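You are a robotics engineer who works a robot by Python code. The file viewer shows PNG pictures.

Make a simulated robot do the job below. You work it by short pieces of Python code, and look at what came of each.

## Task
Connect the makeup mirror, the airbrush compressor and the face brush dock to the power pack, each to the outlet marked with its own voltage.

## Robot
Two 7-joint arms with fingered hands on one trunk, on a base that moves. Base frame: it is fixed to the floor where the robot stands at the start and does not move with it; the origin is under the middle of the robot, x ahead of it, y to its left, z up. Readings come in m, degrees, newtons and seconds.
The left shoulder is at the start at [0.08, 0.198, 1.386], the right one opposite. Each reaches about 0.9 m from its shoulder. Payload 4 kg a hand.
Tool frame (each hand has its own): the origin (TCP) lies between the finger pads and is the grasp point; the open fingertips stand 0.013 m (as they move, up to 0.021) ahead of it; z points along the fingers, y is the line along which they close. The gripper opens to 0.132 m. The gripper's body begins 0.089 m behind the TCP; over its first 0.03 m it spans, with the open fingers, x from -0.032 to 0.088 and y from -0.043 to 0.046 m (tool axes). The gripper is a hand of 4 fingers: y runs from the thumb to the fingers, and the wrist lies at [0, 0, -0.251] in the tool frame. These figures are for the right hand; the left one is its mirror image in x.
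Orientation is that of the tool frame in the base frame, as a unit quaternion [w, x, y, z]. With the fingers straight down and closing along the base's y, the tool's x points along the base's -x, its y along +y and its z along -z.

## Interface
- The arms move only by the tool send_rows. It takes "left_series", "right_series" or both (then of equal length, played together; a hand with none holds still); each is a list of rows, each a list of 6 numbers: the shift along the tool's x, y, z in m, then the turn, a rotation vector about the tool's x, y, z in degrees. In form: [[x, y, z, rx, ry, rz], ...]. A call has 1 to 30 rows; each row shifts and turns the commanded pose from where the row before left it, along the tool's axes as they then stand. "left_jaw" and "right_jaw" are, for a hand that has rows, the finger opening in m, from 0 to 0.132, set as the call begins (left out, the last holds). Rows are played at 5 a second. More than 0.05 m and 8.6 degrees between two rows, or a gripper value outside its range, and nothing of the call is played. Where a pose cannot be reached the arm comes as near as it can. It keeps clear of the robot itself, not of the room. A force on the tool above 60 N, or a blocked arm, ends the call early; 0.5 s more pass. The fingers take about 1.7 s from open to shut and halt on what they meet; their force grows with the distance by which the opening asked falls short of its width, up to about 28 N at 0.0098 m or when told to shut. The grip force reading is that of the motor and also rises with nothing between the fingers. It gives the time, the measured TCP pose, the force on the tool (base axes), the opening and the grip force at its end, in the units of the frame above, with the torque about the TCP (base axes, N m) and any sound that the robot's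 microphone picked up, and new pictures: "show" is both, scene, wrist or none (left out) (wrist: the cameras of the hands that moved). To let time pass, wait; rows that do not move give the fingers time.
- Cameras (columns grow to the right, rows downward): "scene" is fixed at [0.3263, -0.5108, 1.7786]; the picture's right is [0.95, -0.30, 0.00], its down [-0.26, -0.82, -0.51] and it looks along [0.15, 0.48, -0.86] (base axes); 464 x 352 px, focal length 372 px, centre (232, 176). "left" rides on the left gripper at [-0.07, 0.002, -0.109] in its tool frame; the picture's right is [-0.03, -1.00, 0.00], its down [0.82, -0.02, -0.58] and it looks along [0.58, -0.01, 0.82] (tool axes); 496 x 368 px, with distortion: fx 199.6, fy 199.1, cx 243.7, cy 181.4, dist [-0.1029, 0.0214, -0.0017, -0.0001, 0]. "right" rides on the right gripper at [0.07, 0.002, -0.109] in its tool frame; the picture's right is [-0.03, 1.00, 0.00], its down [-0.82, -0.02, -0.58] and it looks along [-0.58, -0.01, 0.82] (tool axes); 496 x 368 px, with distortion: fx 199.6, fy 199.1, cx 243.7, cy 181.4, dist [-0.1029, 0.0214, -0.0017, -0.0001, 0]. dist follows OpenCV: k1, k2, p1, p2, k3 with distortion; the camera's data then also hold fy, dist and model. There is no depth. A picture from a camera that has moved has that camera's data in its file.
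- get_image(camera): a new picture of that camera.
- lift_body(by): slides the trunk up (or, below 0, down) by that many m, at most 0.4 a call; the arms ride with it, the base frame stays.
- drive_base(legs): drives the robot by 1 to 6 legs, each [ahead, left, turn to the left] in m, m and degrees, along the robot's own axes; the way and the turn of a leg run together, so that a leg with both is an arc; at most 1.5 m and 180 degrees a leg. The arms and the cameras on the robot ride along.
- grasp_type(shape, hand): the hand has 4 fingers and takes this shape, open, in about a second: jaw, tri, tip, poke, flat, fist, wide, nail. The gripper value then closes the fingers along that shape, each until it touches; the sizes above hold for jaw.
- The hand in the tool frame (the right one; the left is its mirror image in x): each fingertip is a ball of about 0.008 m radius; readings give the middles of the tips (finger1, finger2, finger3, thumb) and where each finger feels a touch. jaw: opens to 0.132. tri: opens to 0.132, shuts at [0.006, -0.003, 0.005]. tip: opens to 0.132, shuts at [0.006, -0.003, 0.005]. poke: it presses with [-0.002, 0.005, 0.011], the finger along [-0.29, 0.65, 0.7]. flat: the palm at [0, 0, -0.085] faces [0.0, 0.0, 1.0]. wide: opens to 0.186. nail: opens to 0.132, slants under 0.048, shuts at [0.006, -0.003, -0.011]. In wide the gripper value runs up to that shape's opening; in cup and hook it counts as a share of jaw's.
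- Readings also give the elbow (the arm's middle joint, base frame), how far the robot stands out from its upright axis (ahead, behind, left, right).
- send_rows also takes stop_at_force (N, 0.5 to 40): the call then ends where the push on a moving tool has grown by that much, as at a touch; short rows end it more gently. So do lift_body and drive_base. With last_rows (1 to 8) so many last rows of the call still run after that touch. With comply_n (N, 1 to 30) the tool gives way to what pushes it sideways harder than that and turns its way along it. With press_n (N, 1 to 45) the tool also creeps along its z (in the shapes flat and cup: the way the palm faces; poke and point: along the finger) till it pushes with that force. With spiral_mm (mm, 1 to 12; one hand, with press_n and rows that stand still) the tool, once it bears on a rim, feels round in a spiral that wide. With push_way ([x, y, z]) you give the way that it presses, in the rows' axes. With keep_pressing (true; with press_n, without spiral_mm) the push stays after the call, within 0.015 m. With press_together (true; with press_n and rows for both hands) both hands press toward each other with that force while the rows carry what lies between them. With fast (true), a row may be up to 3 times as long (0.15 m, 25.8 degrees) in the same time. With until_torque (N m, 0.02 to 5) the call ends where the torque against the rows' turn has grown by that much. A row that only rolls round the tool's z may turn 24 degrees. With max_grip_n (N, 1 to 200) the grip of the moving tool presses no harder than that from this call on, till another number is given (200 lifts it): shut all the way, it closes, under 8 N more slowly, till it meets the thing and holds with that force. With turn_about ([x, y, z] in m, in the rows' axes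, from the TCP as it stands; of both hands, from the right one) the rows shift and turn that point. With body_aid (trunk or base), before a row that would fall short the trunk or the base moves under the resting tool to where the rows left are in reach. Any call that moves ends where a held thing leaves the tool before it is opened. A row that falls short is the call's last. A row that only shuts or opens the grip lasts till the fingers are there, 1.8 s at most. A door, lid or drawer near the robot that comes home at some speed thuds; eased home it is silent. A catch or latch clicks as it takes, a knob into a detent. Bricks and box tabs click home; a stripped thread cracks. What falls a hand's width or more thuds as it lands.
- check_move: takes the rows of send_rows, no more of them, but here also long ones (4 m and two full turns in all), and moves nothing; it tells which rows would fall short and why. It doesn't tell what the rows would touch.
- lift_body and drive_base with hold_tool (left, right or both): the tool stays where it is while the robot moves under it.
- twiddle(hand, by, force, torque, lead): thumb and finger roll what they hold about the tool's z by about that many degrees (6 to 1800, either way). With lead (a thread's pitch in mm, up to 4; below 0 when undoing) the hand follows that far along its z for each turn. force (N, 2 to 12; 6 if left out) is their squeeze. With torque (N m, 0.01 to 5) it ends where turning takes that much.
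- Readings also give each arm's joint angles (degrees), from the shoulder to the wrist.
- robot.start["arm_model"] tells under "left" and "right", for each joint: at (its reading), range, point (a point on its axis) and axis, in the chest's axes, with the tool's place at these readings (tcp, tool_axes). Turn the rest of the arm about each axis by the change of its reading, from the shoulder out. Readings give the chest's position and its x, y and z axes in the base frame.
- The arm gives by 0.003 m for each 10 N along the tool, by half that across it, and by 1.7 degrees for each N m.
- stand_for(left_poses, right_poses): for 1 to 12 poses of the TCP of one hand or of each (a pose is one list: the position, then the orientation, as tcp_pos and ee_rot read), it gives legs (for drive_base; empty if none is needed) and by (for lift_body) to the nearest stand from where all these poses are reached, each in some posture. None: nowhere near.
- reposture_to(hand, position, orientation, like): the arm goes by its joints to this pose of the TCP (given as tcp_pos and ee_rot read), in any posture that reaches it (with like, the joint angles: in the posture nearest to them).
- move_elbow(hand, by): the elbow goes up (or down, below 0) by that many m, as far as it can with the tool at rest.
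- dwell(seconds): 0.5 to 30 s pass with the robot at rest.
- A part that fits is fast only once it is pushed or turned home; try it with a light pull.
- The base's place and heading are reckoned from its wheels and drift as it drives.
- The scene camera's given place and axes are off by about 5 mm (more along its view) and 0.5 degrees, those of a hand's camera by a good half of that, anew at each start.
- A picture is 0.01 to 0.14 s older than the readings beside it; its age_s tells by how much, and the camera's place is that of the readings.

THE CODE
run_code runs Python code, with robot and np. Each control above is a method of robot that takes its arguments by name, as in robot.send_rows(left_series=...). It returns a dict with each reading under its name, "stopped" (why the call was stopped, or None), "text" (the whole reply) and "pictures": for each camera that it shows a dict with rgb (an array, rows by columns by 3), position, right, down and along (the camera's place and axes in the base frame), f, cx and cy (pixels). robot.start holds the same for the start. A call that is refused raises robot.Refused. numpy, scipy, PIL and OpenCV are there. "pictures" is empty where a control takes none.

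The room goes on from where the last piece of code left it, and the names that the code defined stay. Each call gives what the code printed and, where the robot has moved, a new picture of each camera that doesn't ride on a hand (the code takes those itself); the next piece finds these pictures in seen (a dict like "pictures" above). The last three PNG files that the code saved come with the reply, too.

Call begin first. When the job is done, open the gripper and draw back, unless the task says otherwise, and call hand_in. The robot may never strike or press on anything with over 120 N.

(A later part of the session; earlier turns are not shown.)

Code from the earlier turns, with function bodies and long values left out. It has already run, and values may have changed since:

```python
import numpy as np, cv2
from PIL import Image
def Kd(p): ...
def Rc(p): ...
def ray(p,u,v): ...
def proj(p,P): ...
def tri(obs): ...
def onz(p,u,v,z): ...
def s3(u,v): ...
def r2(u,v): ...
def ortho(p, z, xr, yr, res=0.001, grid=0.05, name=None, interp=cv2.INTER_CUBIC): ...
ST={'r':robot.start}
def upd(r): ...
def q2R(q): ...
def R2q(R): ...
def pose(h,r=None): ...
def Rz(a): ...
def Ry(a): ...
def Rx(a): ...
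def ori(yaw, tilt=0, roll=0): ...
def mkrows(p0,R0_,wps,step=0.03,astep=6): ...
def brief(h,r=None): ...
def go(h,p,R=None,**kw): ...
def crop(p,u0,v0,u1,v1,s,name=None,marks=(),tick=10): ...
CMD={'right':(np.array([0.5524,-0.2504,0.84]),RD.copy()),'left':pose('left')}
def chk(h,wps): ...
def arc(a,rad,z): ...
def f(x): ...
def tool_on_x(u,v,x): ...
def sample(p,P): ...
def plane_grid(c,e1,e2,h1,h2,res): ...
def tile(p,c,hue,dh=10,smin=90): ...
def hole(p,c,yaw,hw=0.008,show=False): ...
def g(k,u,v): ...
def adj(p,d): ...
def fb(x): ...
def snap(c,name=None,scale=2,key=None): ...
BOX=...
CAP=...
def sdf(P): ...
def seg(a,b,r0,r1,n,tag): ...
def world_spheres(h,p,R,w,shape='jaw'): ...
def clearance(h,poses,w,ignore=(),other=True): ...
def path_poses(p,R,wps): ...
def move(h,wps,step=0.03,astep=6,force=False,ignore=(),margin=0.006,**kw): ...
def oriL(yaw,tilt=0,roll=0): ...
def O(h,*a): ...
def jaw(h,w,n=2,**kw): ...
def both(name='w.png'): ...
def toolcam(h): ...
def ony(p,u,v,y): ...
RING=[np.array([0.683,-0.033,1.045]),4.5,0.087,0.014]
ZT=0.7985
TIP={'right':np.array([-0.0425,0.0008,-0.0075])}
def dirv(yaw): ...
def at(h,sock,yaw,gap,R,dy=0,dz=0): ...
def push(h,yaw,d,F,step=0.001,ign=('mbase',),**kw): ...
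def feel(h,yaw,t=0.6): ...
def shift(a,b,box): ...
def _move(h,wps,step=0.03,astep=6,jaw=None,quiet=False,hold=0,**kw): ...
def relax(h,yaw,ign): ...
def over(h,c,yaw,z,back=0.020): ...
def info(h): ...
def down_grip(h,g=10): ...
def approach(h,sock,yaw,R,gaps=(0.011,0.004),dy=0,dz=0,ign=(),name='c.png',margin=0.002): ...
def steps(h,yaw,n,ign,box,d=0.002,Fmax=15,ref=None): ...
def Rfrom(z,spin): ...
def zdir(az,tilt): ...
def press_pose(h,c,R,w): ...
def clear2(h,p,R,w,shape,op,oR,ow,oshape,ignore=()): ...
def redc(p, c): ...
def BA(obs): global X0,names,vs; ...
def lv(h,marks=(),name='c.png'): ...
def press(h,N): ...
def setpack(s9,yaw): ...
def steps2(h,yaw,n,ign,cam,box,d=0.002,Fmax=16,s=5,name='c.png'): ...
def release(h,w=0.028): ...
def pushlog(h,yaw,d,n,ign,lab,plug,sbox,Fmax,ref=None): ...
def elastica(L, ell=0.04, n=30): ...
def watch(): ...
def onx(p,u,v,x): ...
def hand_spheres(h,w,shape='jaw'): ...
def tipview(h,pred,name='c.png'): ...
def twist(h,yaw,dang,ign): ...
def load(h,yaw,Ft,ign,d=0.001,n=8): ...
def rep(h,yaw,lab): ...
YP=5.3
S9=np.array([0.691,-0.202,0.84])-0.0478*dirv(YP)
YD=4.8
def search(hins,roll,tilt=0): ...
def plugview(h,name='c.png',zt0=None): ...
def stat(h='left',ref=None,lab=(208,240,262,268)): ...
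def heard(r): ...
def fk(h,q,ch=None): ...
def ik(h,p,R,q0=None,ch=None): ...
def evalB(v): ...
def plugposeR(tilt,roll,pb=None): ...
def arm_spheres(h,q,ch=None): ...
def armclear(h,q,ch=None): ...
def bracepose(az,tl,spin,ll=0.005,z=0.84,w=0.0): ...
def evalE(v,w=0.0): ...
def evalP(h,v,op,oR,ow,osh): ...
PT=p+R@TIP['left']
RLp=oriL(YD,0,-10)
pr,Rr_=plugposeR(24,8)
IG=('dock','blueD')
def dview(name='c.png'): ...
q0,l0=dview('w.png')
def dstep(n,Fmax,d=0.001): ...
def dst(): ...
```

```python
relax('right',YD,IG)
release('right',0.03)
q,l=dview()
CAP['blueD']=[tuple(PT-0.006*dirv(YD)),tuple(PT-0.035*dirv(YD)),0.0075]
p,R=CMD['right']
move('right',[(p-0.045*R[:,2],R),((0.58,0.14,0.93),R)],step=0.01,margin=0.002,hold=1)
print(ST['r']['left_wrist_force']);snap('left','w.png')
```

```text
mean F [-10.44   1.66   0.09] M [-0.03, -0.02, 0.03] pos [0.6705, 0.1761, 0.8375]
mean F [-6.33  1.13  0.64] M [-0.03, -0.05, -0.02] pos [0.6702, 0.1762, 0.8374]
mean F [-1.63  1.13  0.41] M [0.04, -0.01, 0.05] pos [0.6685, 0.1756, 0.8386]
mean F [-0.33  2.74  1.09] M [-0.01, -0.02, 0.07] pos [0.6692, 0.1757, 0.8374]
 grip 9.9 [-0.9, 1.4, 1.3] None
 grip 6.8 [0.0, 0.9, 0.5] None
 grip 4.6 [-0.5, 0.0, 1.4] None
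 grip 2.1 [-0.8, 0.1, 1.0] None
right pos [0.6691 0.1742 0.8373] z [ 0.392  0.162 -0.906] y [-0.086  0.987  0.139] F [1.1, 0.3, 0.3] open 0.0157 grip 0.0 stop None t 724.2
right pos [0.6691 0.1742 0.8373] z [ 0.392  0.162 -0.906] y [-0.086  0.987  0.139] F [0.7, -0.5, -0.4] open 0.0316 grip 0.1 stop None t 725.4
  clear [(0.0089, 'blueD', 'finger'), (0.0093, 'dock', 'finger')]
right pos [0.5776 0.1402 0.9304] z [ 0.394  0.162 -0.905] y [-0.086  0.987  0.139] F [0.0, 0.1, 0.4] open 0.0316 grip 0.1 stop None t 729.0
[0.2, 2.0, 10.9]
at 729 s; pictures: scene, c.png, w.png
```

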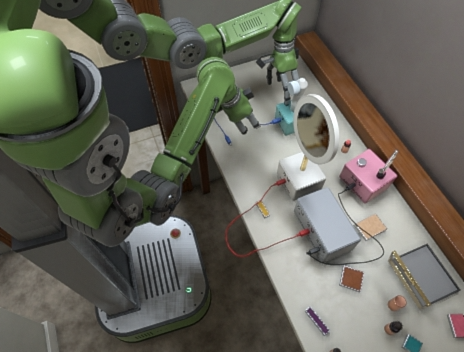

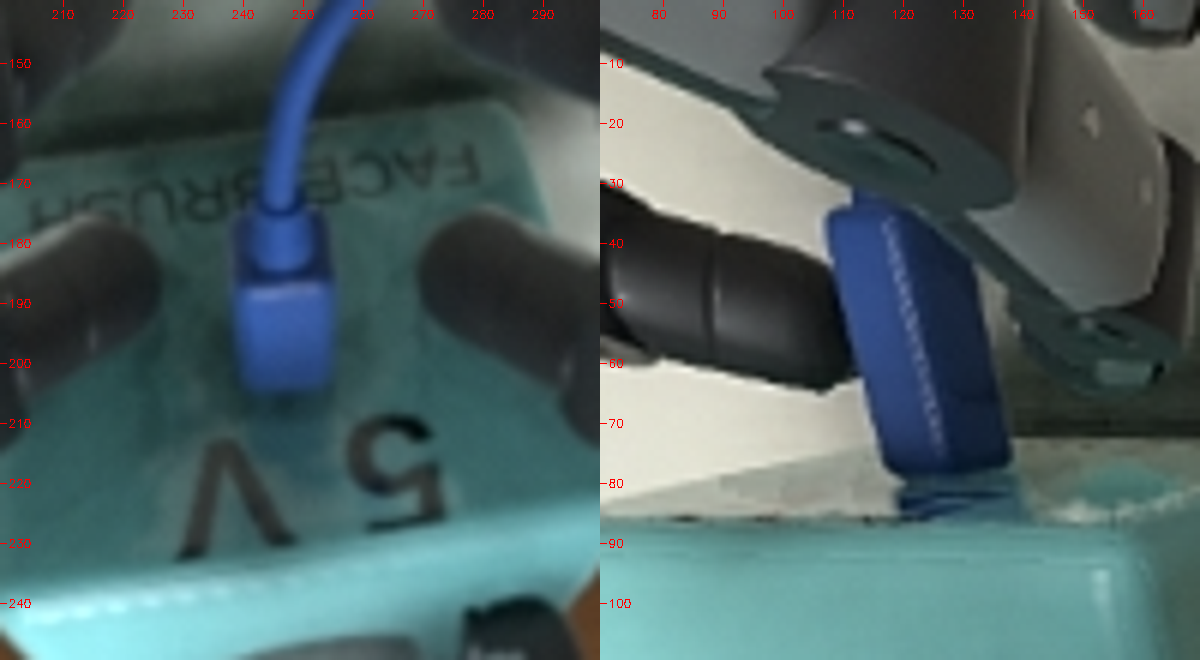

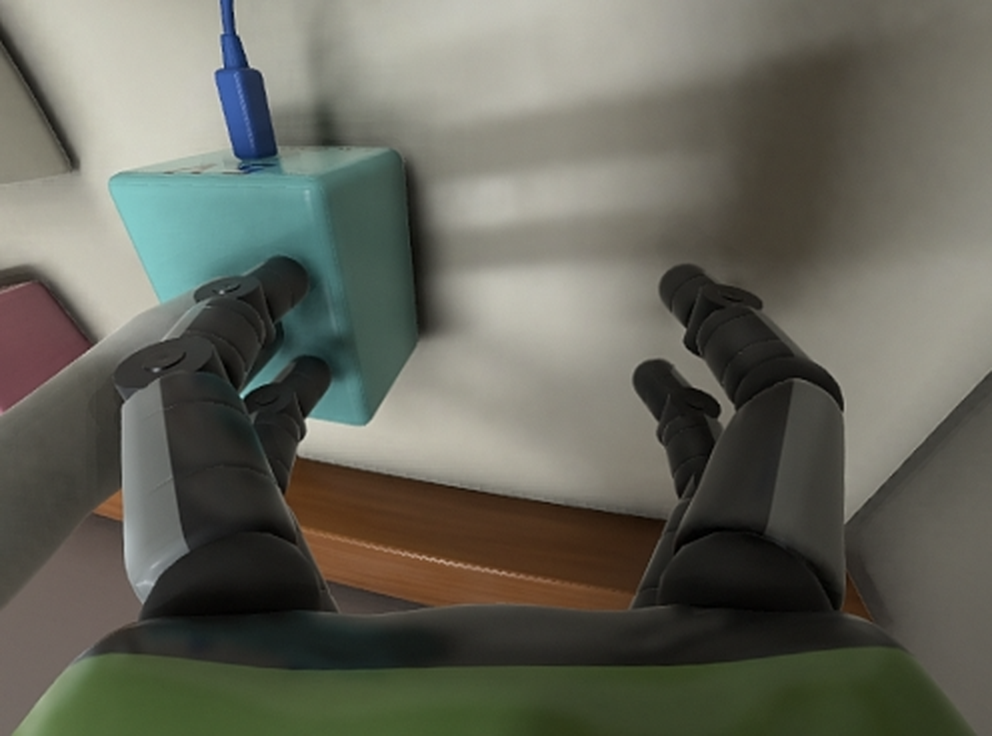

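```python
p,R=pose('left');CMD['left']=(p,R)
_move('left',[(p+[0,0.0,0.014],R),(p+[0,0.006,0.03],R)],step=0.005,hold=2)
CMD['left']=(pose('left')[0],pose('left')[1])
move('left',[((0.735,0.315,0.93),RLp),((0.62,0.315,0.95),oriL(YD,0,-5))],step=0.02,margin=0.006)
Ld=snap('left',key='dockdone')
move('right',[((0.53,0.05,0.96),Rr_),((0.53,-0.15,0.98),ori(12,10,4)),((0.55,-0.23,0.98),ori(20))],step=0.025,hold=1,margin=0.012)
q,l=both()
```

```text
!! off by [-0.0006 -0.0003 -0.0072] 1.4
left pos [0.7443 0.2767 0.8945] z [ 0.022 -0.175 -0.984] y [ 0.084 -0.981  0.176] F [0.4, -0.5, 0.0] open 0.11 grip 0.1 stop None t 730.8
  clear [(0.0199, 'brush', 'finger'), (0.0243, 'bhead', 'prox')]
left pos [0.6209 0.3162 0.9503] z [ 0.01  -0.086 -0.996] y [ 0.084 -0.993  0.086] F [0.4, -0.1, -0.1] open 0.11 grip 0.1 stop None t 733.2
  clear [(0.0666, 'otherarm', 'prox'), (0.0902, 'ring', 'prox')]
right pos [ 0.5497 -0.2289  0.9799] z [-0.005  0.007 -1.   ] y [-0.339  0.941  0.009] F [-0.3, 0.4, 0.0] open 0.0317 grip 0.0 stop None t 737.4
at 737 s; pictures: scene, w.png
```

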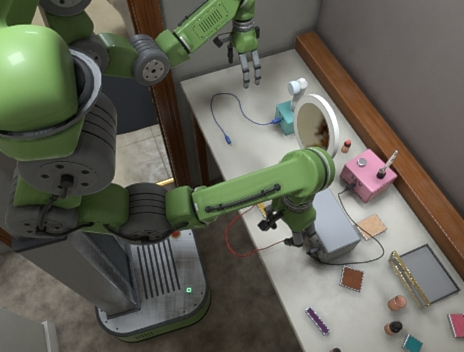

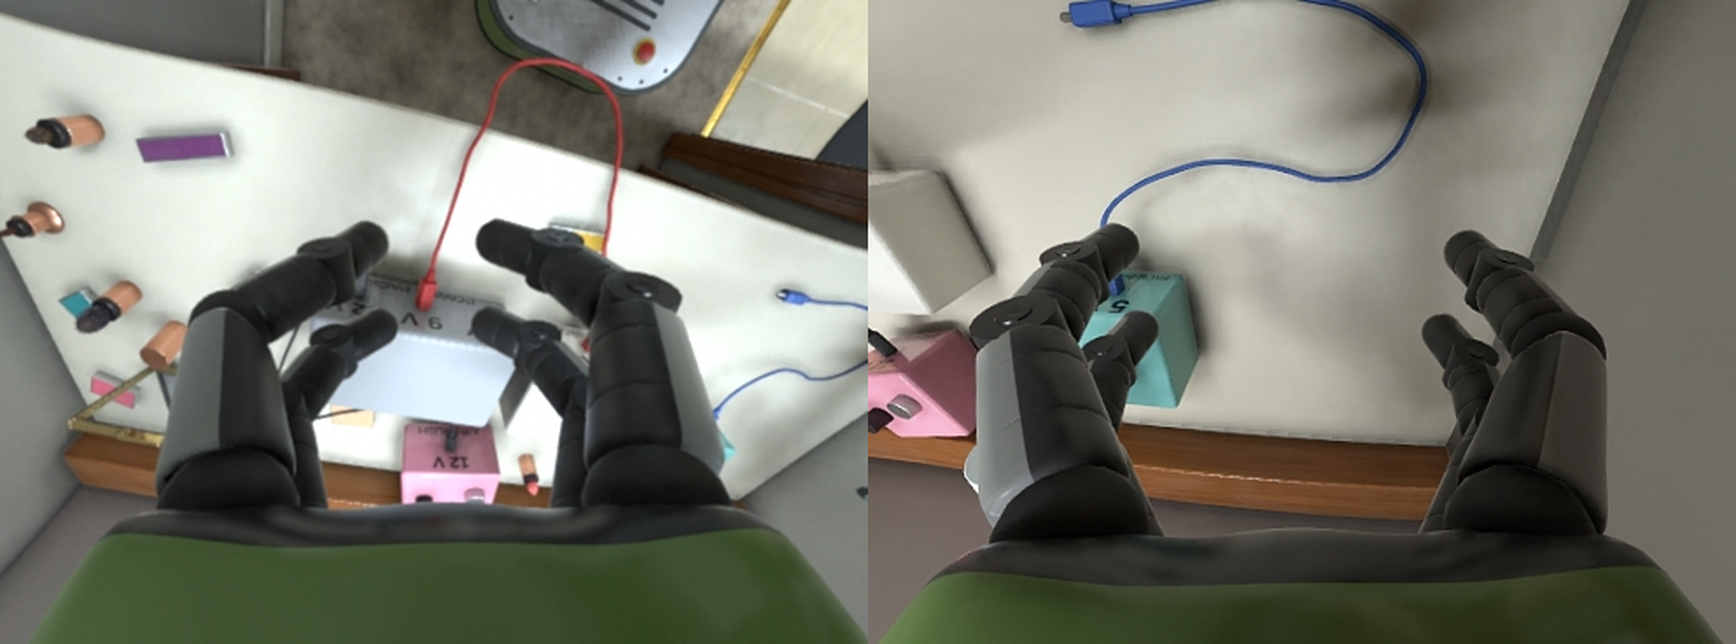

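```python
r=upd(robot.grasp_type(shape='nail',hand='left'));jaw('left',0.024,3)
go('left',(0.57,0.24,0.93),oriL(-30),step=0.025,hold=2)
l=snap('left','w.png');print(ST['r']['left_joint angles'])
ortho(l,ZT+0.008,(0.48,0.72),(0.10,0.40),0.0004,0.02,'c.png');
```

```text
left pos [0.6221 0.3171 0.9507] z [ 0.008 -0.084 -0.996] y [ 0.084 -0.993  0.084] F [-0.2, -0.1, 0.6] open 0.0232 grip 0.1 stop None t 741.7
  clear [(0.0945, 'bhead', 'prox'), (0.1099, 'wallL', 'wrist')]
left pos [0.5695 0.2393 0.9285] z [ 0.007  0.004 -1.   ] y [-0.499 -0.867 -0.007] F [-0.4, 0.1, 0.4] open 0.0232 grip 0.0 stop None t 743.5
[3.3, -22.0, 54.1, 79.4, 122.7, 144.3, -0.1]
at 744 s; pictures: scene, w.png, c.png
```

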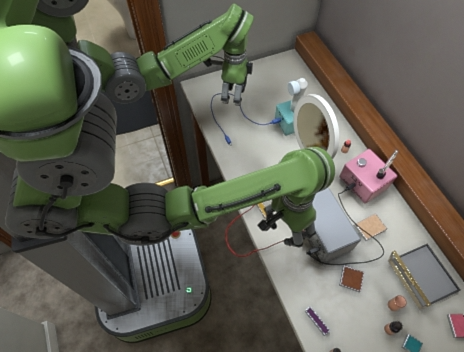

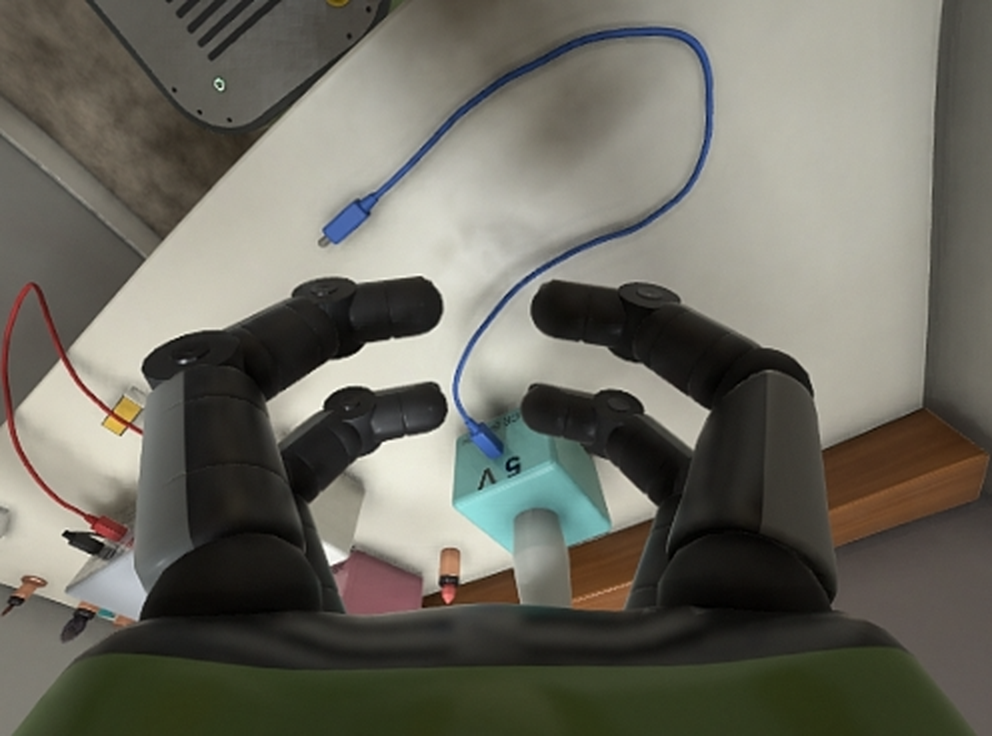

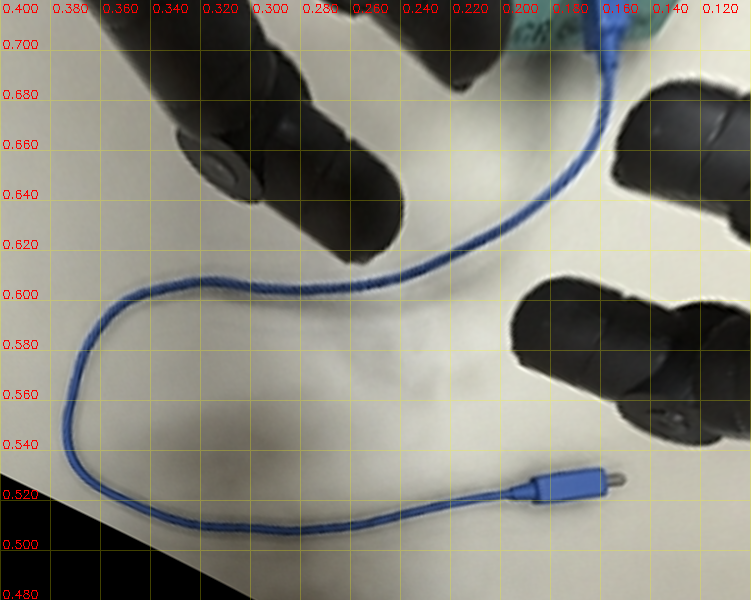

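```python
cb=np.array([0.5255,0.1725]);yb=-82
Rb=oriL(yb)
go('left',over('left',cb,yb,0.87,back=0.021),Rb,step=0.02)
go('left',over('left',cb,yb,0.825,back=0.021),Rb,step=0.01,hold=3)
print(ST['r']['left_joint angles'])
q,im=plugview('left');snap('left','w.png')
```

```text
clear [(0.0745, 'table', 'finger'), (0.0994, 'blueD', 'finger')]
left pos [0.5225 0.1935 0.8686] z [ 0.004  0.005 -1.   ] y [-0.99  -0.138 -0.005] F [-0.8, 0.2, -0.2] open 0.0232 grip 0.1 stop None t 745.8
  clear [(0.0295, 'table', 'finger'), (0.0808, 'blueD', 'prox')]
left pos [0.5226 0.1939 0.8237] z [ 0.004  0.005 -1.   ] y [-0.99  -0.14  -0.005] F [-0.7, 0.0, -0.2] open 0.0232 grip 0.2 stop None t 747.5
[-4.8, -27.6, 42.7, 80.9, 140.0, 117.9, -26.6]
at 748 s; pictures: scene, c.png, w.png
```

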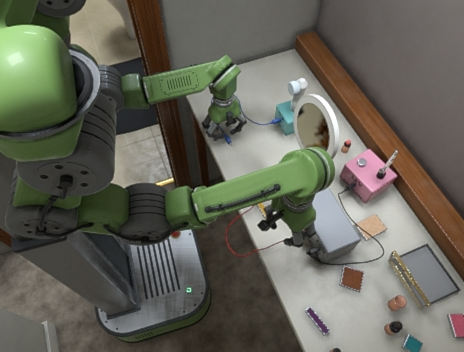

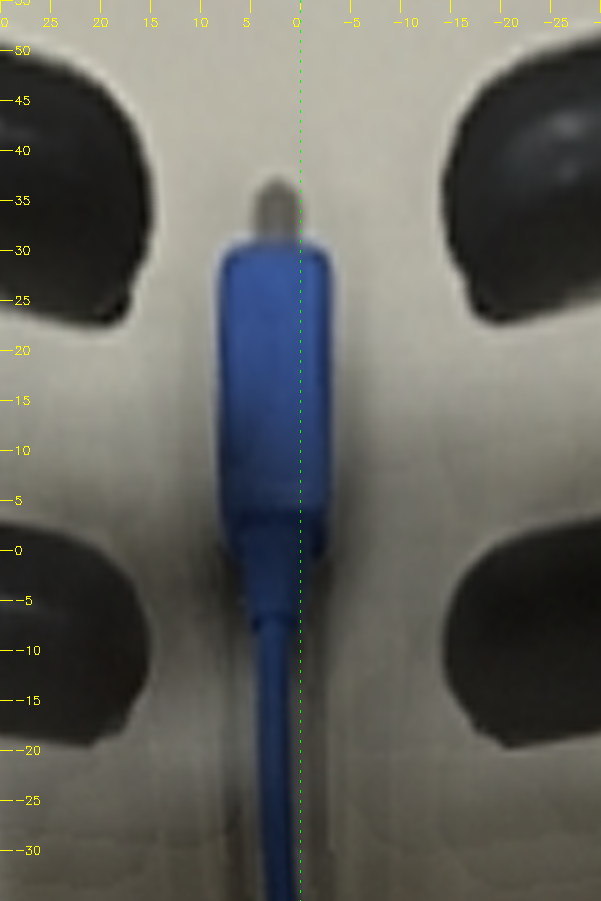

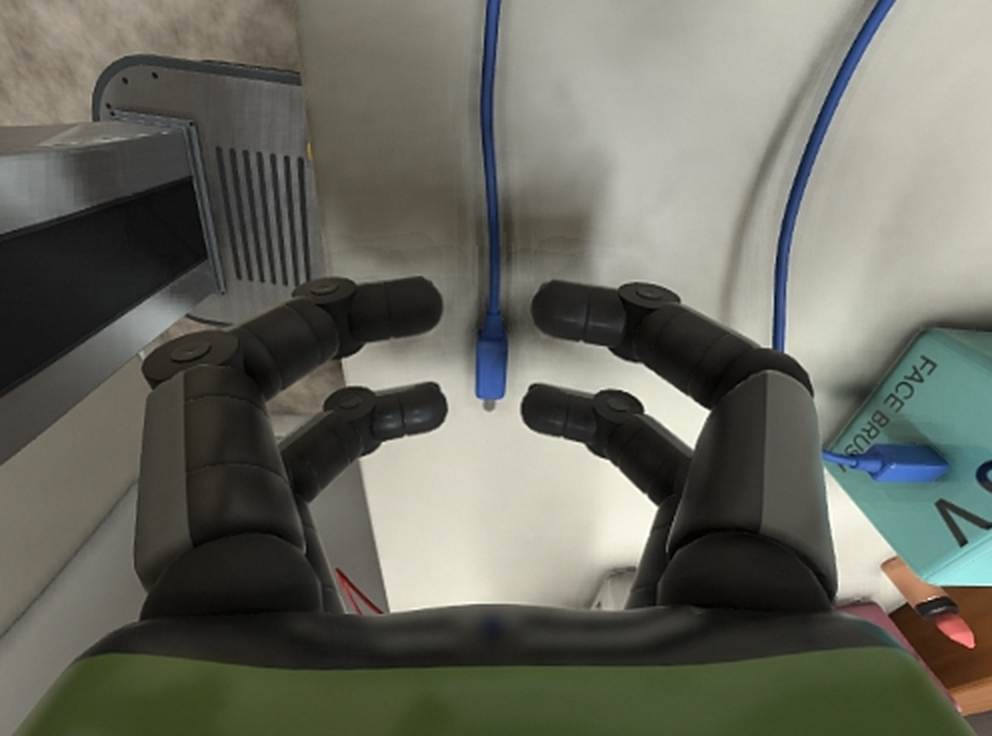

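```python
p=CMD['left'][0]-0.0038*dirv(yb)+0.0022*dirv(yb+90);p[2]=0.806
go('left',p,Rb,step=0.005,hold=3)
q,im=plugview('left')
```

```text
clear [(0.0105, 'table', 'finger'), (0.0767, 'blueD', 'prox')]
left pos [0.5235 0.1984 0.8062] z [ 0.004  0.005 -1.   ] y [-0.99  -0.14  -0.005] F [-0.3, 0.0, -0.3] open 0.0232 grip 0.1 stop None t 749.0
at 749 s; pictures: scene, c.png
```

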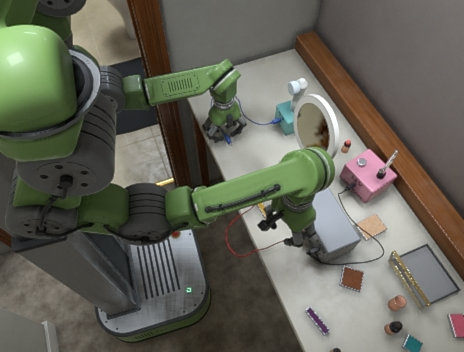

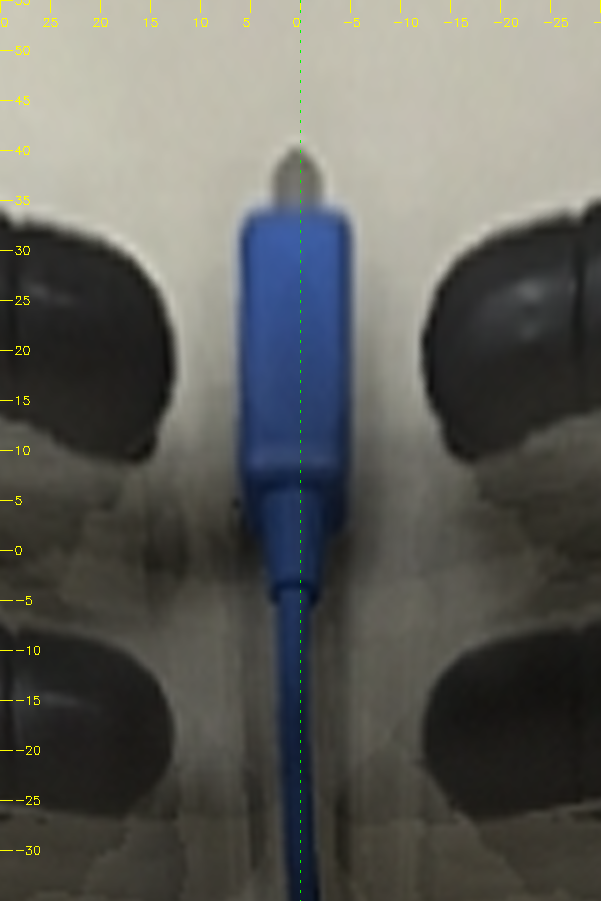

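```python
go('left',CMD['left'][0]-0.0006*dirv(yb),Rb,step=0.002,quiet=True)
down_grip('left')
p=CMD['left'][0]
_move('left',[(p+[0,0,0.05],Rb)],step=0.008,hold=2)
CMD['left']=(pose('left')[0],Rb)
jaw('left',0.0,3,max_grip_n=18);info('left')
snap('left','w.png');lv('left')
```

```text
clear [(0.017, 'table', 'prox'), (0.0767, 'blueD', 'prox')]
left pos [0.524  0.1985 0.7976] z [ 0.001  0.004 -1.   ] y [-0.99  -0.14  -0.002] F [0.4, 0.3, 0.6] open 0.0235 grip 0.0 stop stopped in row 6 (left hand): the force on the tool changed by as much as was asked; the commanded pose now lies on the row's line, as far along as the tool got t 751.3
left pos [0.5232 0.1993 0.7964] z [ 0.005  0.006 -1.   ] y [-0.99  -0.14  -0.006] F [-1.1, -0.5, 3.7] open 0.0022 grip 9.4 stop None t 753.7
 tips [[-0.0178, 0.0049, -0.0116], [0.018, 0.0125, -0.0121], [0.0181, -0.0112, -0.0117], [-0.0182, -0.0082, -0.0108]] touch [[-0.0179, 0.0049, -0.0036], [0.0189, 0.0071, -0.0106], [0.0178, -0.0058, -0.0098], [-0.0193, -0.0065, -0.0031]]
left pos [0.5251 0.1997 0.8466] z [ 0.004  0.005 -1.   ] y [-0.99  -0.14  -0.005] F [0.6, -0.3, -0.5] open 0.0021 grip 9.6 stop None t 755.6
left pos [0.5252 0.1997 0.8465] z [ 0.004  0.005 -1.   ] y [-0.99  -0.14  -0.005] F [0.1, 0.6, -0.3] open 0.0016 grip 17.6 stop None t 756.4
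 tips [[-0.0176, 0.0041, -0.0094], [0.0184, 0.0125, -0.0106], [0.018, -0.0104, -0.011], [-0.0182, -0.0082, -0.0108]] touch [None, [0.0177, 0.0059, -0.0085], [0.0184, -0.0061, -0.0074], None]
at 756 s; pictures: scene, w.png, c.png
```

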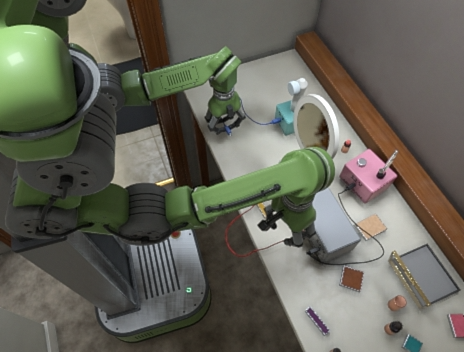

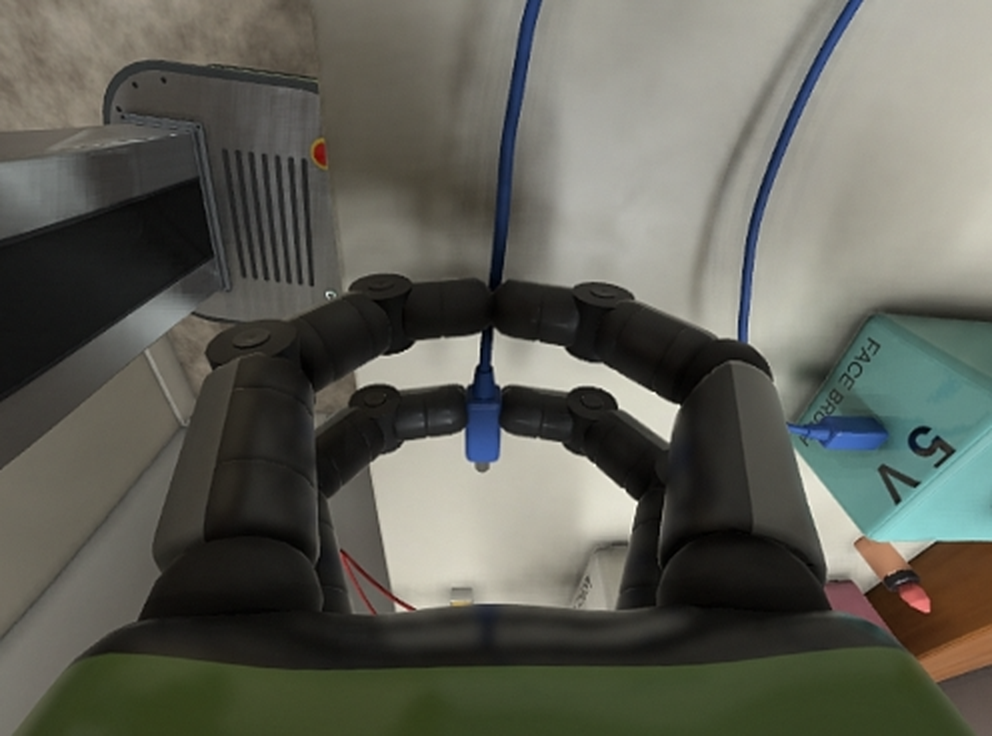

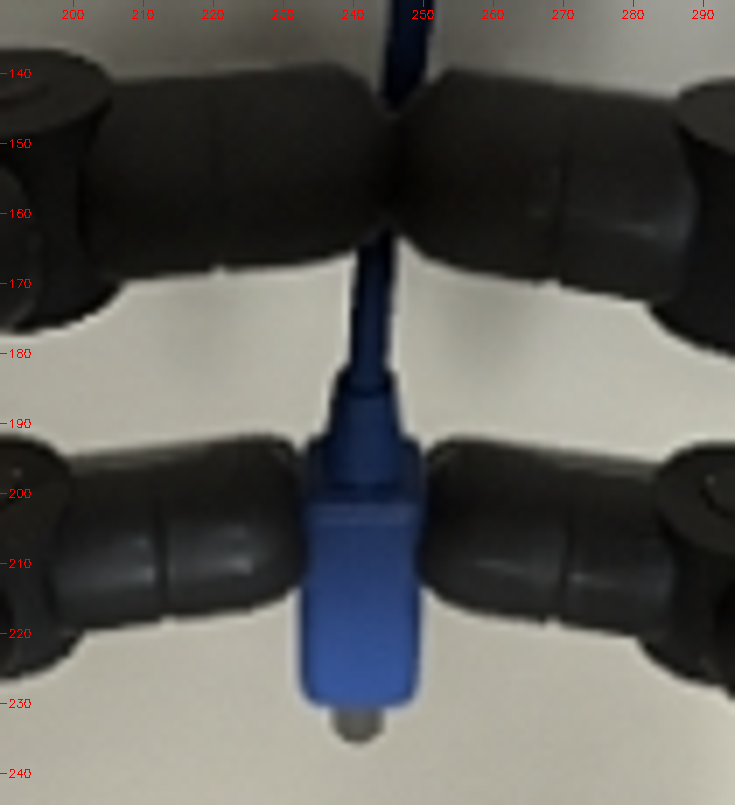

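```python
T_=toolcam('left')
for nm,(vf,vr,vt) in {'prev':(226.4,196.3,232.0),'now':(230.2,201.5,235.6)}.items():
    print(nm,onz(T_,241,vf,-0.0129).round(4),onz(T_,241,vr,-0.0129).round(4),onz(T_,241,vt,-0.0072-0.002).round(4))
print(pose('left')[0],ST['r']['robot x, y, heading'])
# feasibility at the pack from different base places
S5=np.array(S9)+0.055*dirv(YP+90);print(S5)
R5=oriL(YP,0,-20);p5=at('left',S5,YP,-0.011,R5)
for by in (0.025,-0.03,-0.07,-0.12):
    ch=np.array(ST['r']['chest position']);ch[1]=by
    Rp=ori(28,10,22);pp=press_pose('right',(0.691,-0.202,0.8805),Rp,0.0)
    ql,e1,e2=ik('left',p5,R5,ch=ch);qr,e3,e4=ik('right',pp,Rp,ch=ch)
    A,B=arm_spheres('left',ql,ch),arm_spheres('right',qr,ch)
    print(by,ql.round(0),round(e1,1),round(e2,1),qr.round(0),round(e3,1),round(e4,1),'arms',(np.linalg.norm(A[:,None,:3]-B[None,:,:3],axis=2)-A[:,None,3]-B[None,:,3]).min().round(3),armclear('left',ql,ch))
for roll in (0,-5,-10,-15,-20):
    R5=oriL(YP,0,roll);p5=at('left',S5,YP,-0.011,R5)
    print(roll,clear2('left',p5,R5,0.028,'nail',pp,Rp,0,'jaw')[:5])
```

```text
prev [ 0.0342 -0.0001 -0.0129] [ 0.0072  0.0003 -0.0129] [ 0.0445 -0.0002 -0.0092]
now [ 0.0382 -0.0002 -0.0129] [ 0.0114  0.0003 -0.0129] [ 0.0486 -0.0003 -0.0092]
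[0.5252 0.1997 0.8465] [0.1329, 0.0247, -0.2]
[ 0.6383 -0.1517  0.84  ]
0.025 [-39.  31. -12.  75. 162.  97. 105.] 3.0 3.1 [ 13.  17.  35.  42. 160. 124.  10.] 0.0 0.0 arms 0.075 [(0.0362, 'ring'), (0.0678, 'stem')]
-0.03 [-33.  25. -12.  84. 162. 102.  97.] 1.8 2.0 [  7.  14.  37.  44. 162. 122.  17.] 0.0 0.0 arms 0.098 [(0.032, 'ring'), (0.0636, 'stem')]
-0.07 [-28.  21. -12.  89. 162. 106.  91.] 1.2 1.3 [  2.  15.  30.  52. 162. 122.  22.] 0.0 0.0 arms 0.107 [(0.0302, 'ring'), (0.0614, 'stem')]
-0.12 [-21.  18. -12.  93. 162. 109.  83.] 0.5 0.6 [ -3.  21.  16.  63. 162. 122.  29.] 0.0 0.0 arms 0.108 [(0.0292, 'ring'), (0.0592, 'stem')]
0 [(-0.0029, 'red9', 'finger'), (0.0039, 'pack', 'prox'), (0.0091, 'otherarm', 'block'), (0.0102, 'mbase', 'prox'), (0.0331, 'ring', 'wrist')]
-5 [(-0.0006, 'red9', 'finger'), (0.0041, 'pack', 'prox'), (0.01, 'mbase', 'prox'), (0.0156, 'otherarm', 'body'), (0.0275, 'ring', 'wrist')]
-10 [(0.0023, 'red9', 'finger'), (0.0041, 'pack', 'prox'), (0.0094, 'mbase', 'prox'), (0.0185, 'otherarm', 'body'), (0.0265, 'ring', 'wrist')]
-15 [(0.0049, 'pack', 'prox'), (0.0056, 'red9', 'finger'), (0.009, 'mbase', 'prox'), (0.0228, 'otherarm', 'body'), (0.0263, 'table', 'finger')]
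-20 [(0.0053, 'pack', 'finger'), (0.0087, 'mbase', 'prox'), (0.0091, 'red9', 'finger'), (0.0227, 'table', 'finger'), (0.0271, 'ring', 'wrist')]
at 756 s; pictures: none, as the robot has not moved
```

```python
TIP['left']=np.array([0.0498,-0.0003,-0.0072])
go('right',(0.56,-0.155,0.90),ori(YP,15,0),step=0.02,hold=3,jaw=0.06)
q1=snap('right','w.png')
uv,dia,im=hole(q1,S5,YP);print(uv,dia,'pred',proj(q1,S5),'on z',onz(q1,*uv,0.840))
a=ortho(q1,0.8805,(0.62,0.76),(-0.30,-0.10),0.0003,0.01)
Image.fromarray(a).save('c.png')
```

```text
clear [(0.0521, 'red9', 'finger'), (0.0545, 'pack', 'finger')]
right pos [ 0.5582 -0.155   0.8985] z [ 0.255  0.029 -0.967] y [-0.091  0.996  0.006] F [-0.7, -0.2, -0.2] open 0.0601 grip 0.1 stop None t 758.3
[244.4649 179.3292] 6.466311672746895 pred [[241.4582 182.178 ]] on z [ 0.6331 -0.1486  0.84  ]
at 758 s; pictures: scene, w.png, c.png
```

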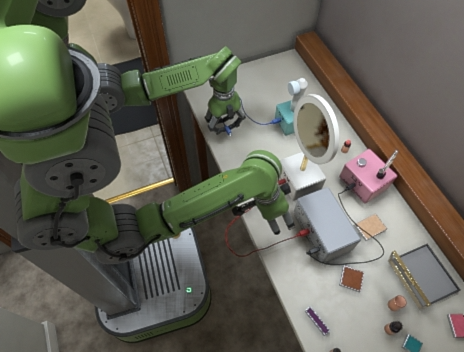

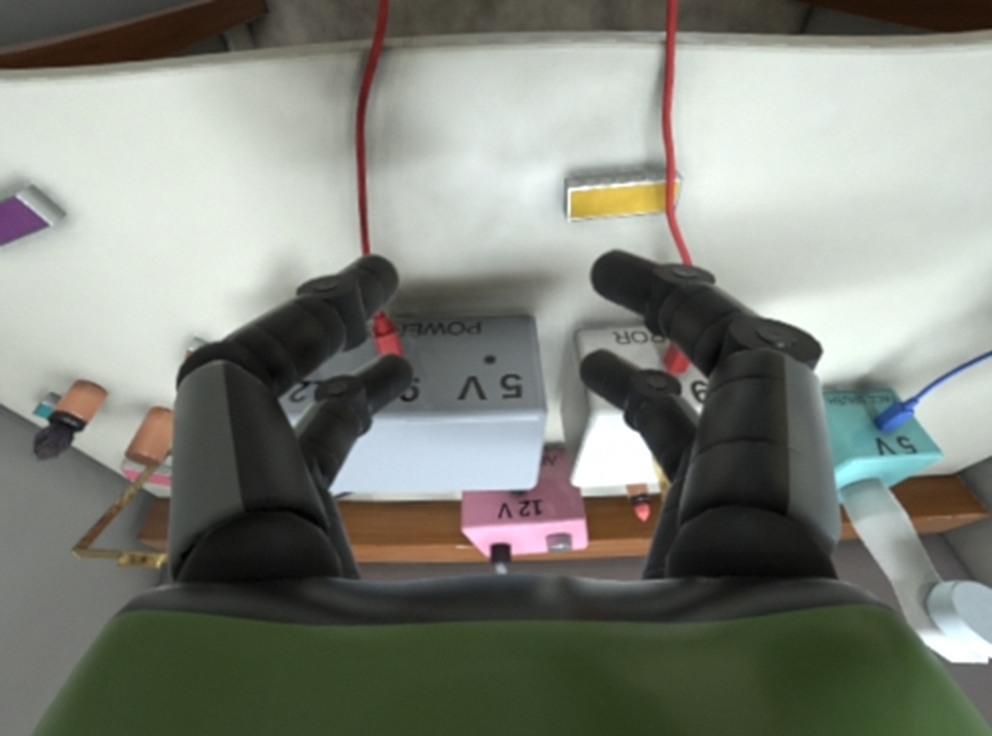

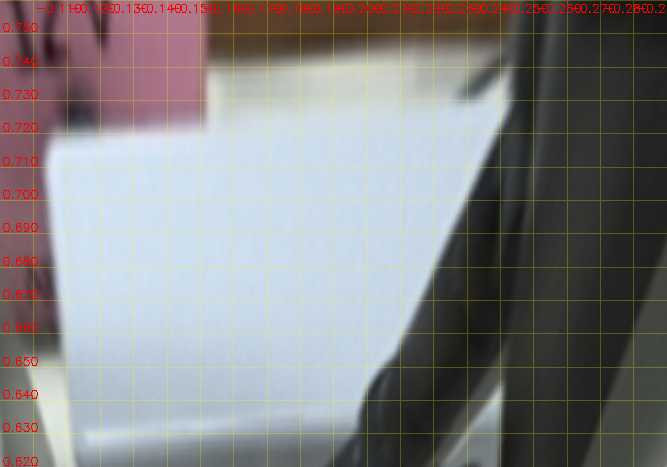

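```python
S5a=onz(q1,*uv,0.840)
go('right',(0.565,-0.175,0.845),ori(YP,15,0),step=0.01,hold=3,margin=0.004) if False else None
go('right',(0.555,-0.15,0.85),ori(YP,20,0),step=0.01,hold=3,jaw=0.04,margin=0.01)
q2=snap('right','w.png')
uv2,dia,im=hole(q2,S5a,YP);print(uv2,dia,'pred',proj(q2,S5a),'on z',onz(q2,*uv2,0.840))
X,e=tri([(q1,*uv),(q2,*uv2)]);print(X,e)
crop(q2,200,140,300,230,8,'c.png',marks=[uv2]);
```

```text
clear [(0.0313, 'red9', 'finger'), (0.0326, 'table', 'finger')]
right pos [ 0.5544 -0.1489  0.8487] z [ 0.334  0.04  -0.942] y [-0.089  0.996  0.011] F [-0.4, -1.0, 1.1] open 0.0406 grip 0.0 stop None t 760.2
[239.3045 213.6814] 6.282549314314218 pred [[240.1874 212.9316]] on z [ 0.6349 -0.1494  0.84  ]
[ 0.6307 -0.1492  0.8421] [array([-0.4, -0. ]), array([0.4, 0. ])]
at 760 s; pictures: scene, w.png, c.png
```

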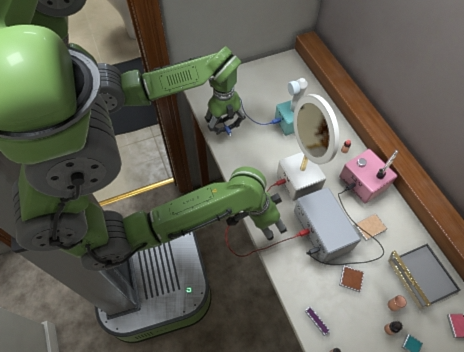

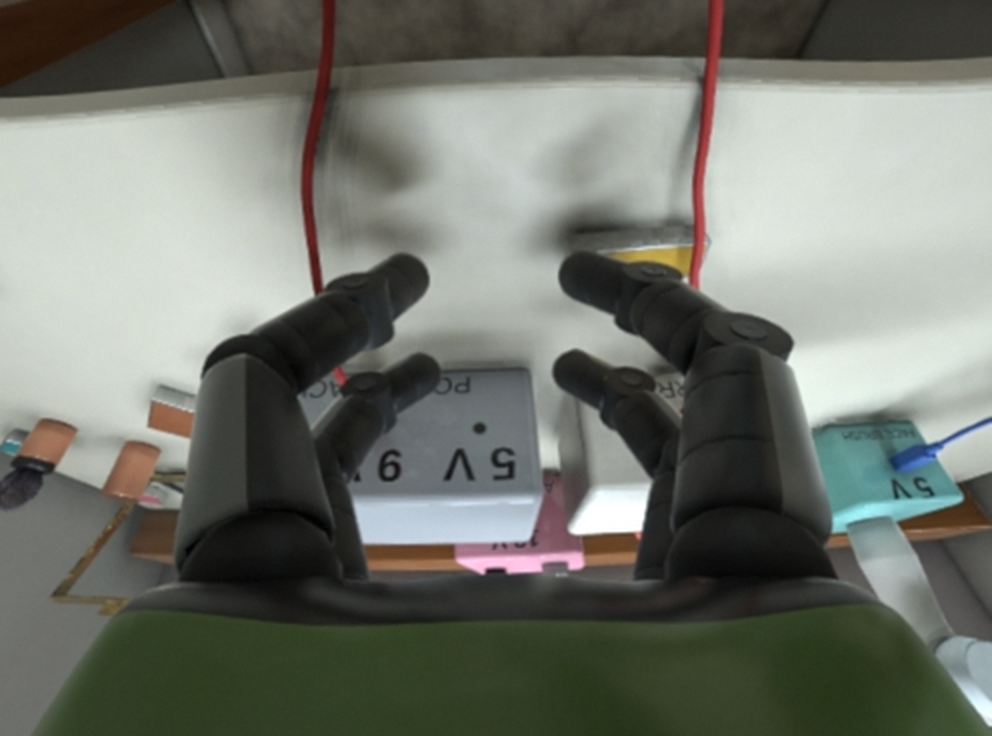

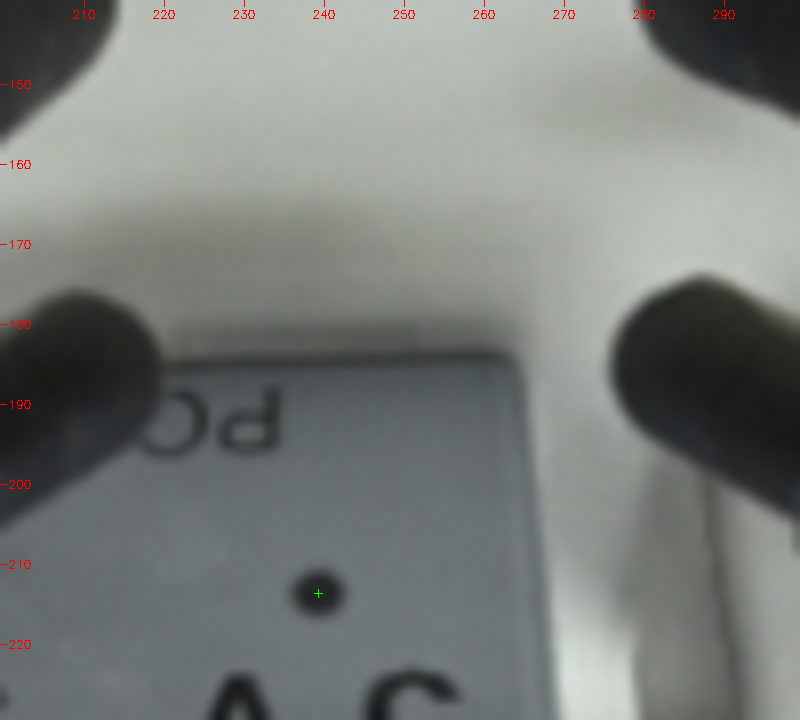

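```python
S5n=np.array([0.633,-0.149,0.8405]);off=S5n-S5;off[2]=0;print(off)
for k in ('pack','mbase','comp'):BOX[k][0]=tuple(np.array(BOX[k][0])+off)
for k in ('stem','airbrush','knob','red9','redM','blk12','lipstick'):CAP[k][0]=tuple(np.array(CAP[k][0])+off);CAP[k][1]=tuple(np.array(CAP[k][1])+off)
RING[0]=RING[0]+off;S5=S5n;S9=np.array(S9)+off
PC=np.array(BOX['pack'][0]);PC[2]=0.8805
Rp=ori(28,10,22);pp=press_pose('right',PC+0.004*dirv(YP)-0.004*dirv(YP+90),Rp,0.0);print(pp)
go('right',(0.555,-0.16,0.93),ori(15,10,5),step=0.02)
jaw('right',0.0,5,max_grip_n=5)
move('right',[((0.60,-0.23,0.95),ori(24,10,15)),(pp+[0,-0.01,0.04],Rp)],step=0.02,hold=1)
move('left',[((0.535,0.16,0.90),oriL(-75)),((0.54,0.03,0.92),oriL(-45,0,-3))],step=0.015,astep=4,hold=2)
print(ST['r']['left_wrist_force'],ST['r']['left_joint angles']);both()
```

```text
[-0.0053  0.0027  0.    ]
[ 0.7028 -0.1912  0.899 ]
  clear [(0.0285, 'red9', 'finger'), (0.0416, 'table', 'finger')]
right pos [ 0.5542 -0.1592  0.9306] z [ 0.137  0.136 -0.981] y [-0.256  0.962  0.097] F [0.4, 0.4, -0.6] open 0.0406 grip 0.0 stop None t 761.7
right pos [ 0.5542 -0.1592  0.9304] z [ 0.137  0.136 -0.981] y [-0.256  0.962  0.097] F [0.4, 0.6, 0.3] open 0.0 grip 5.1 stop None t 764.3
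  clear [(0.04, 'pack', 'finger'), (0.0515, 'ring', 'prox')]
right pos [ 0.7012 -0.2011  0.9377] z [-0.022  0.412 -0.911] y [-0.429  0.819  0.381] F [0.0, 0.2, 0.5] open 0.0 grip 4.7 stop None t 767.2
  clear [(0.0587, 'table', 'finger'), (0.0664, 'ring', 'body')]
left pos [0.5369 0.0287 0.9197] z [-0.037 -0.041 -0.998] y [-0.708 -0.704  0.055] F [-0.5, -0.6, 0.6] open 0.0011 grip 17.7 stop None t 770.6
[-0.5, -0.6, 0.6] [-28.1, -14.1, 46.1, 78.9, 125.2, 145.3, 16.4]
at 771 s; pictures: scene, w.png
```

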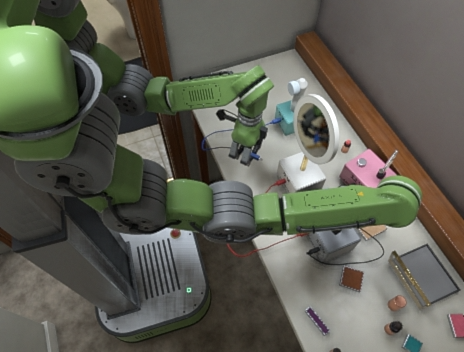

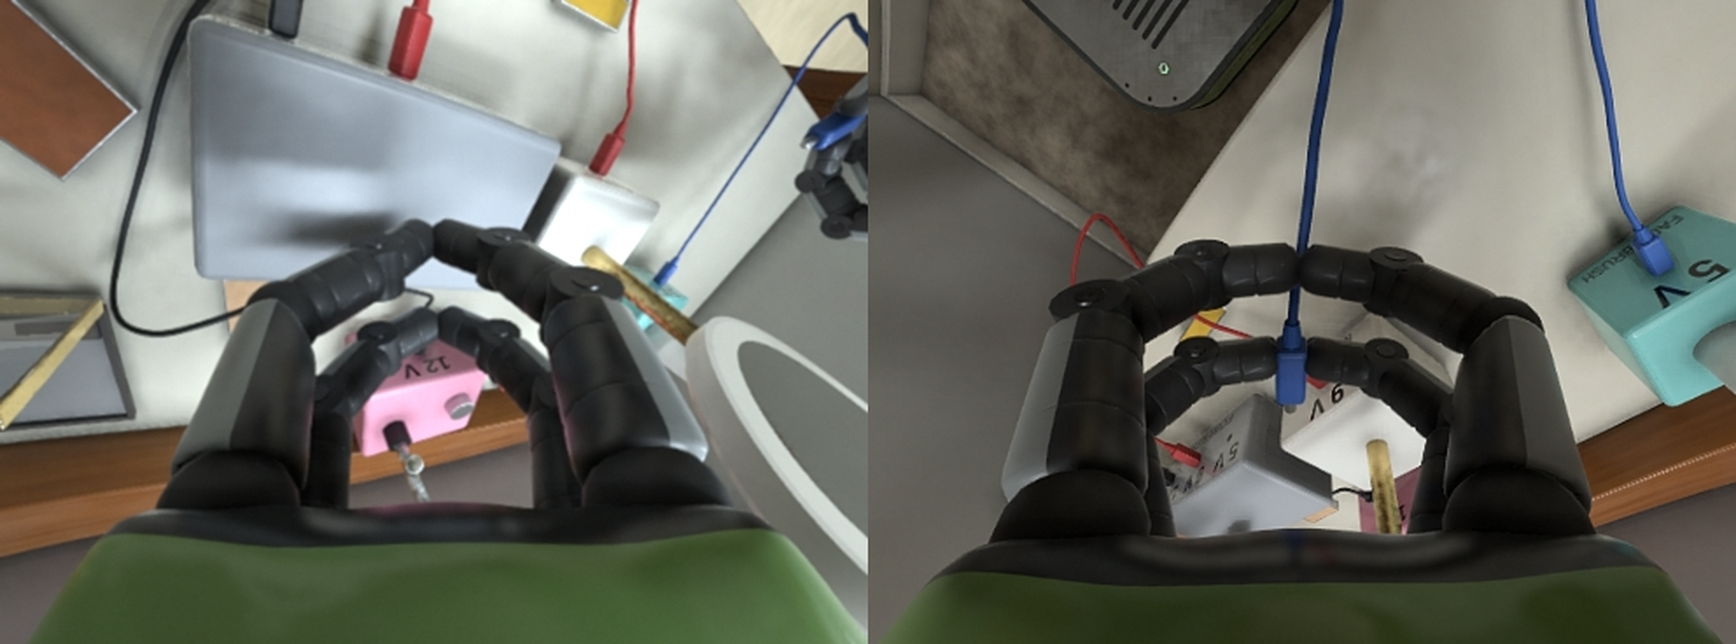

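```python
R5=oriL(YP,0,-16)
pA=at('left',S5,YP,0.028,R5)
print(pA)
move('left',[((0.55,-0.07,0.92),oriL(-20,0,-10)),(pA+[0,0,0.07],R5)],step=0.012,astep=3,hold=3,stop_at_force=4)
print(ST['r']['left_wrist_force'],ST['r']['left_joint angles']);both()
```

```text
[ 0.5557 -0.1584  0.8337]
  clear [(0.0557, 'pack', 'finger'), (0.0583, 'ring', 'wrist')]
left pos [ 0.5537 -0.1599  0.9023] z [ 0.022 -0.277 -0.961] y [ 0.088 -0.957  0.277] F [0.1, 0.2, 0.0] open 0.0011 grip 18.1 stop None t 779.6
[0.1, 0.2, 0.0] [-42.6, 12.2, 18.6, 76.1, 151.9, 116.3, 101.3]
at 780 s; pictures: scene, w.png
```

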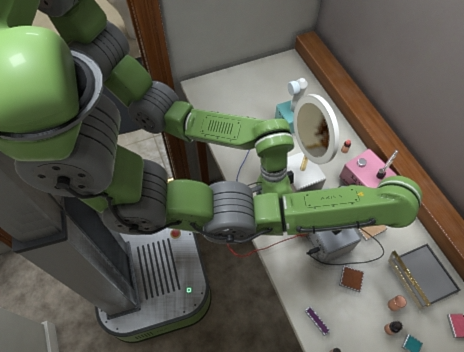

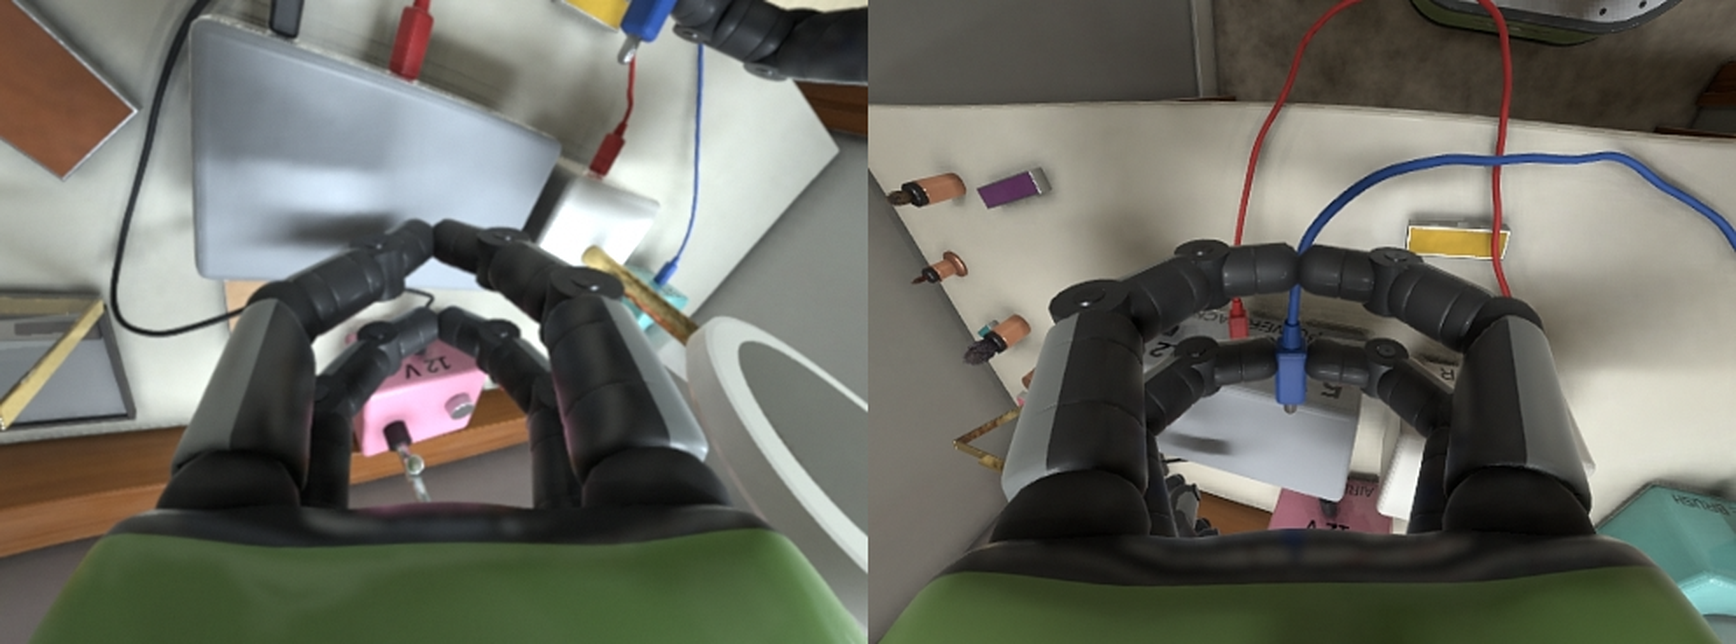

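```python
r=go('left',pA,R5,step=0.008,hold=3,stop_at_force=4)
T_=toolcam('left');pred=proj(T_,TIP['left']+R5.T@dirv(YP)*0.028)[0];print(pred,ST['r']['left_joint angles'])
q,l=both()
uvl,dia,im=hole(l,S5,YP);print(uvl,dia,proj(l,S5),onz(l,*uvl,0.8405))
a=crop(l,210,205,275,275,11,marks=[pred]);a=np.clip(a*(200/np.percentile(a,97)),0,255).astype(np.uint8);Image.fromarray(a).save('c.png')
```

```text
clear [(0.0219, 'red9', 'finger'), (0.0295, 'table', 'finger')]
left pos [ 0.5548 -0.1603  0.8314] z [ 0.028 -0.278 -0.96 ] y [ 0.085 -0.956  0.28 ] F [-0.2, 0.3, -0.9] open 0.0011 grip 18.7 stop None t 783.1
[240.4455 255.9258] [-42.7, 14.6, 11.0, 69.5, 159.9, 99.6, 107.3]
[241.3498 259.7435] 6.6755811781245455 [[242.6606 258.6964]] [ 0.6352 -0.1499  0.8405]
at 783 s; pictures: scene, w.png, c.png
```

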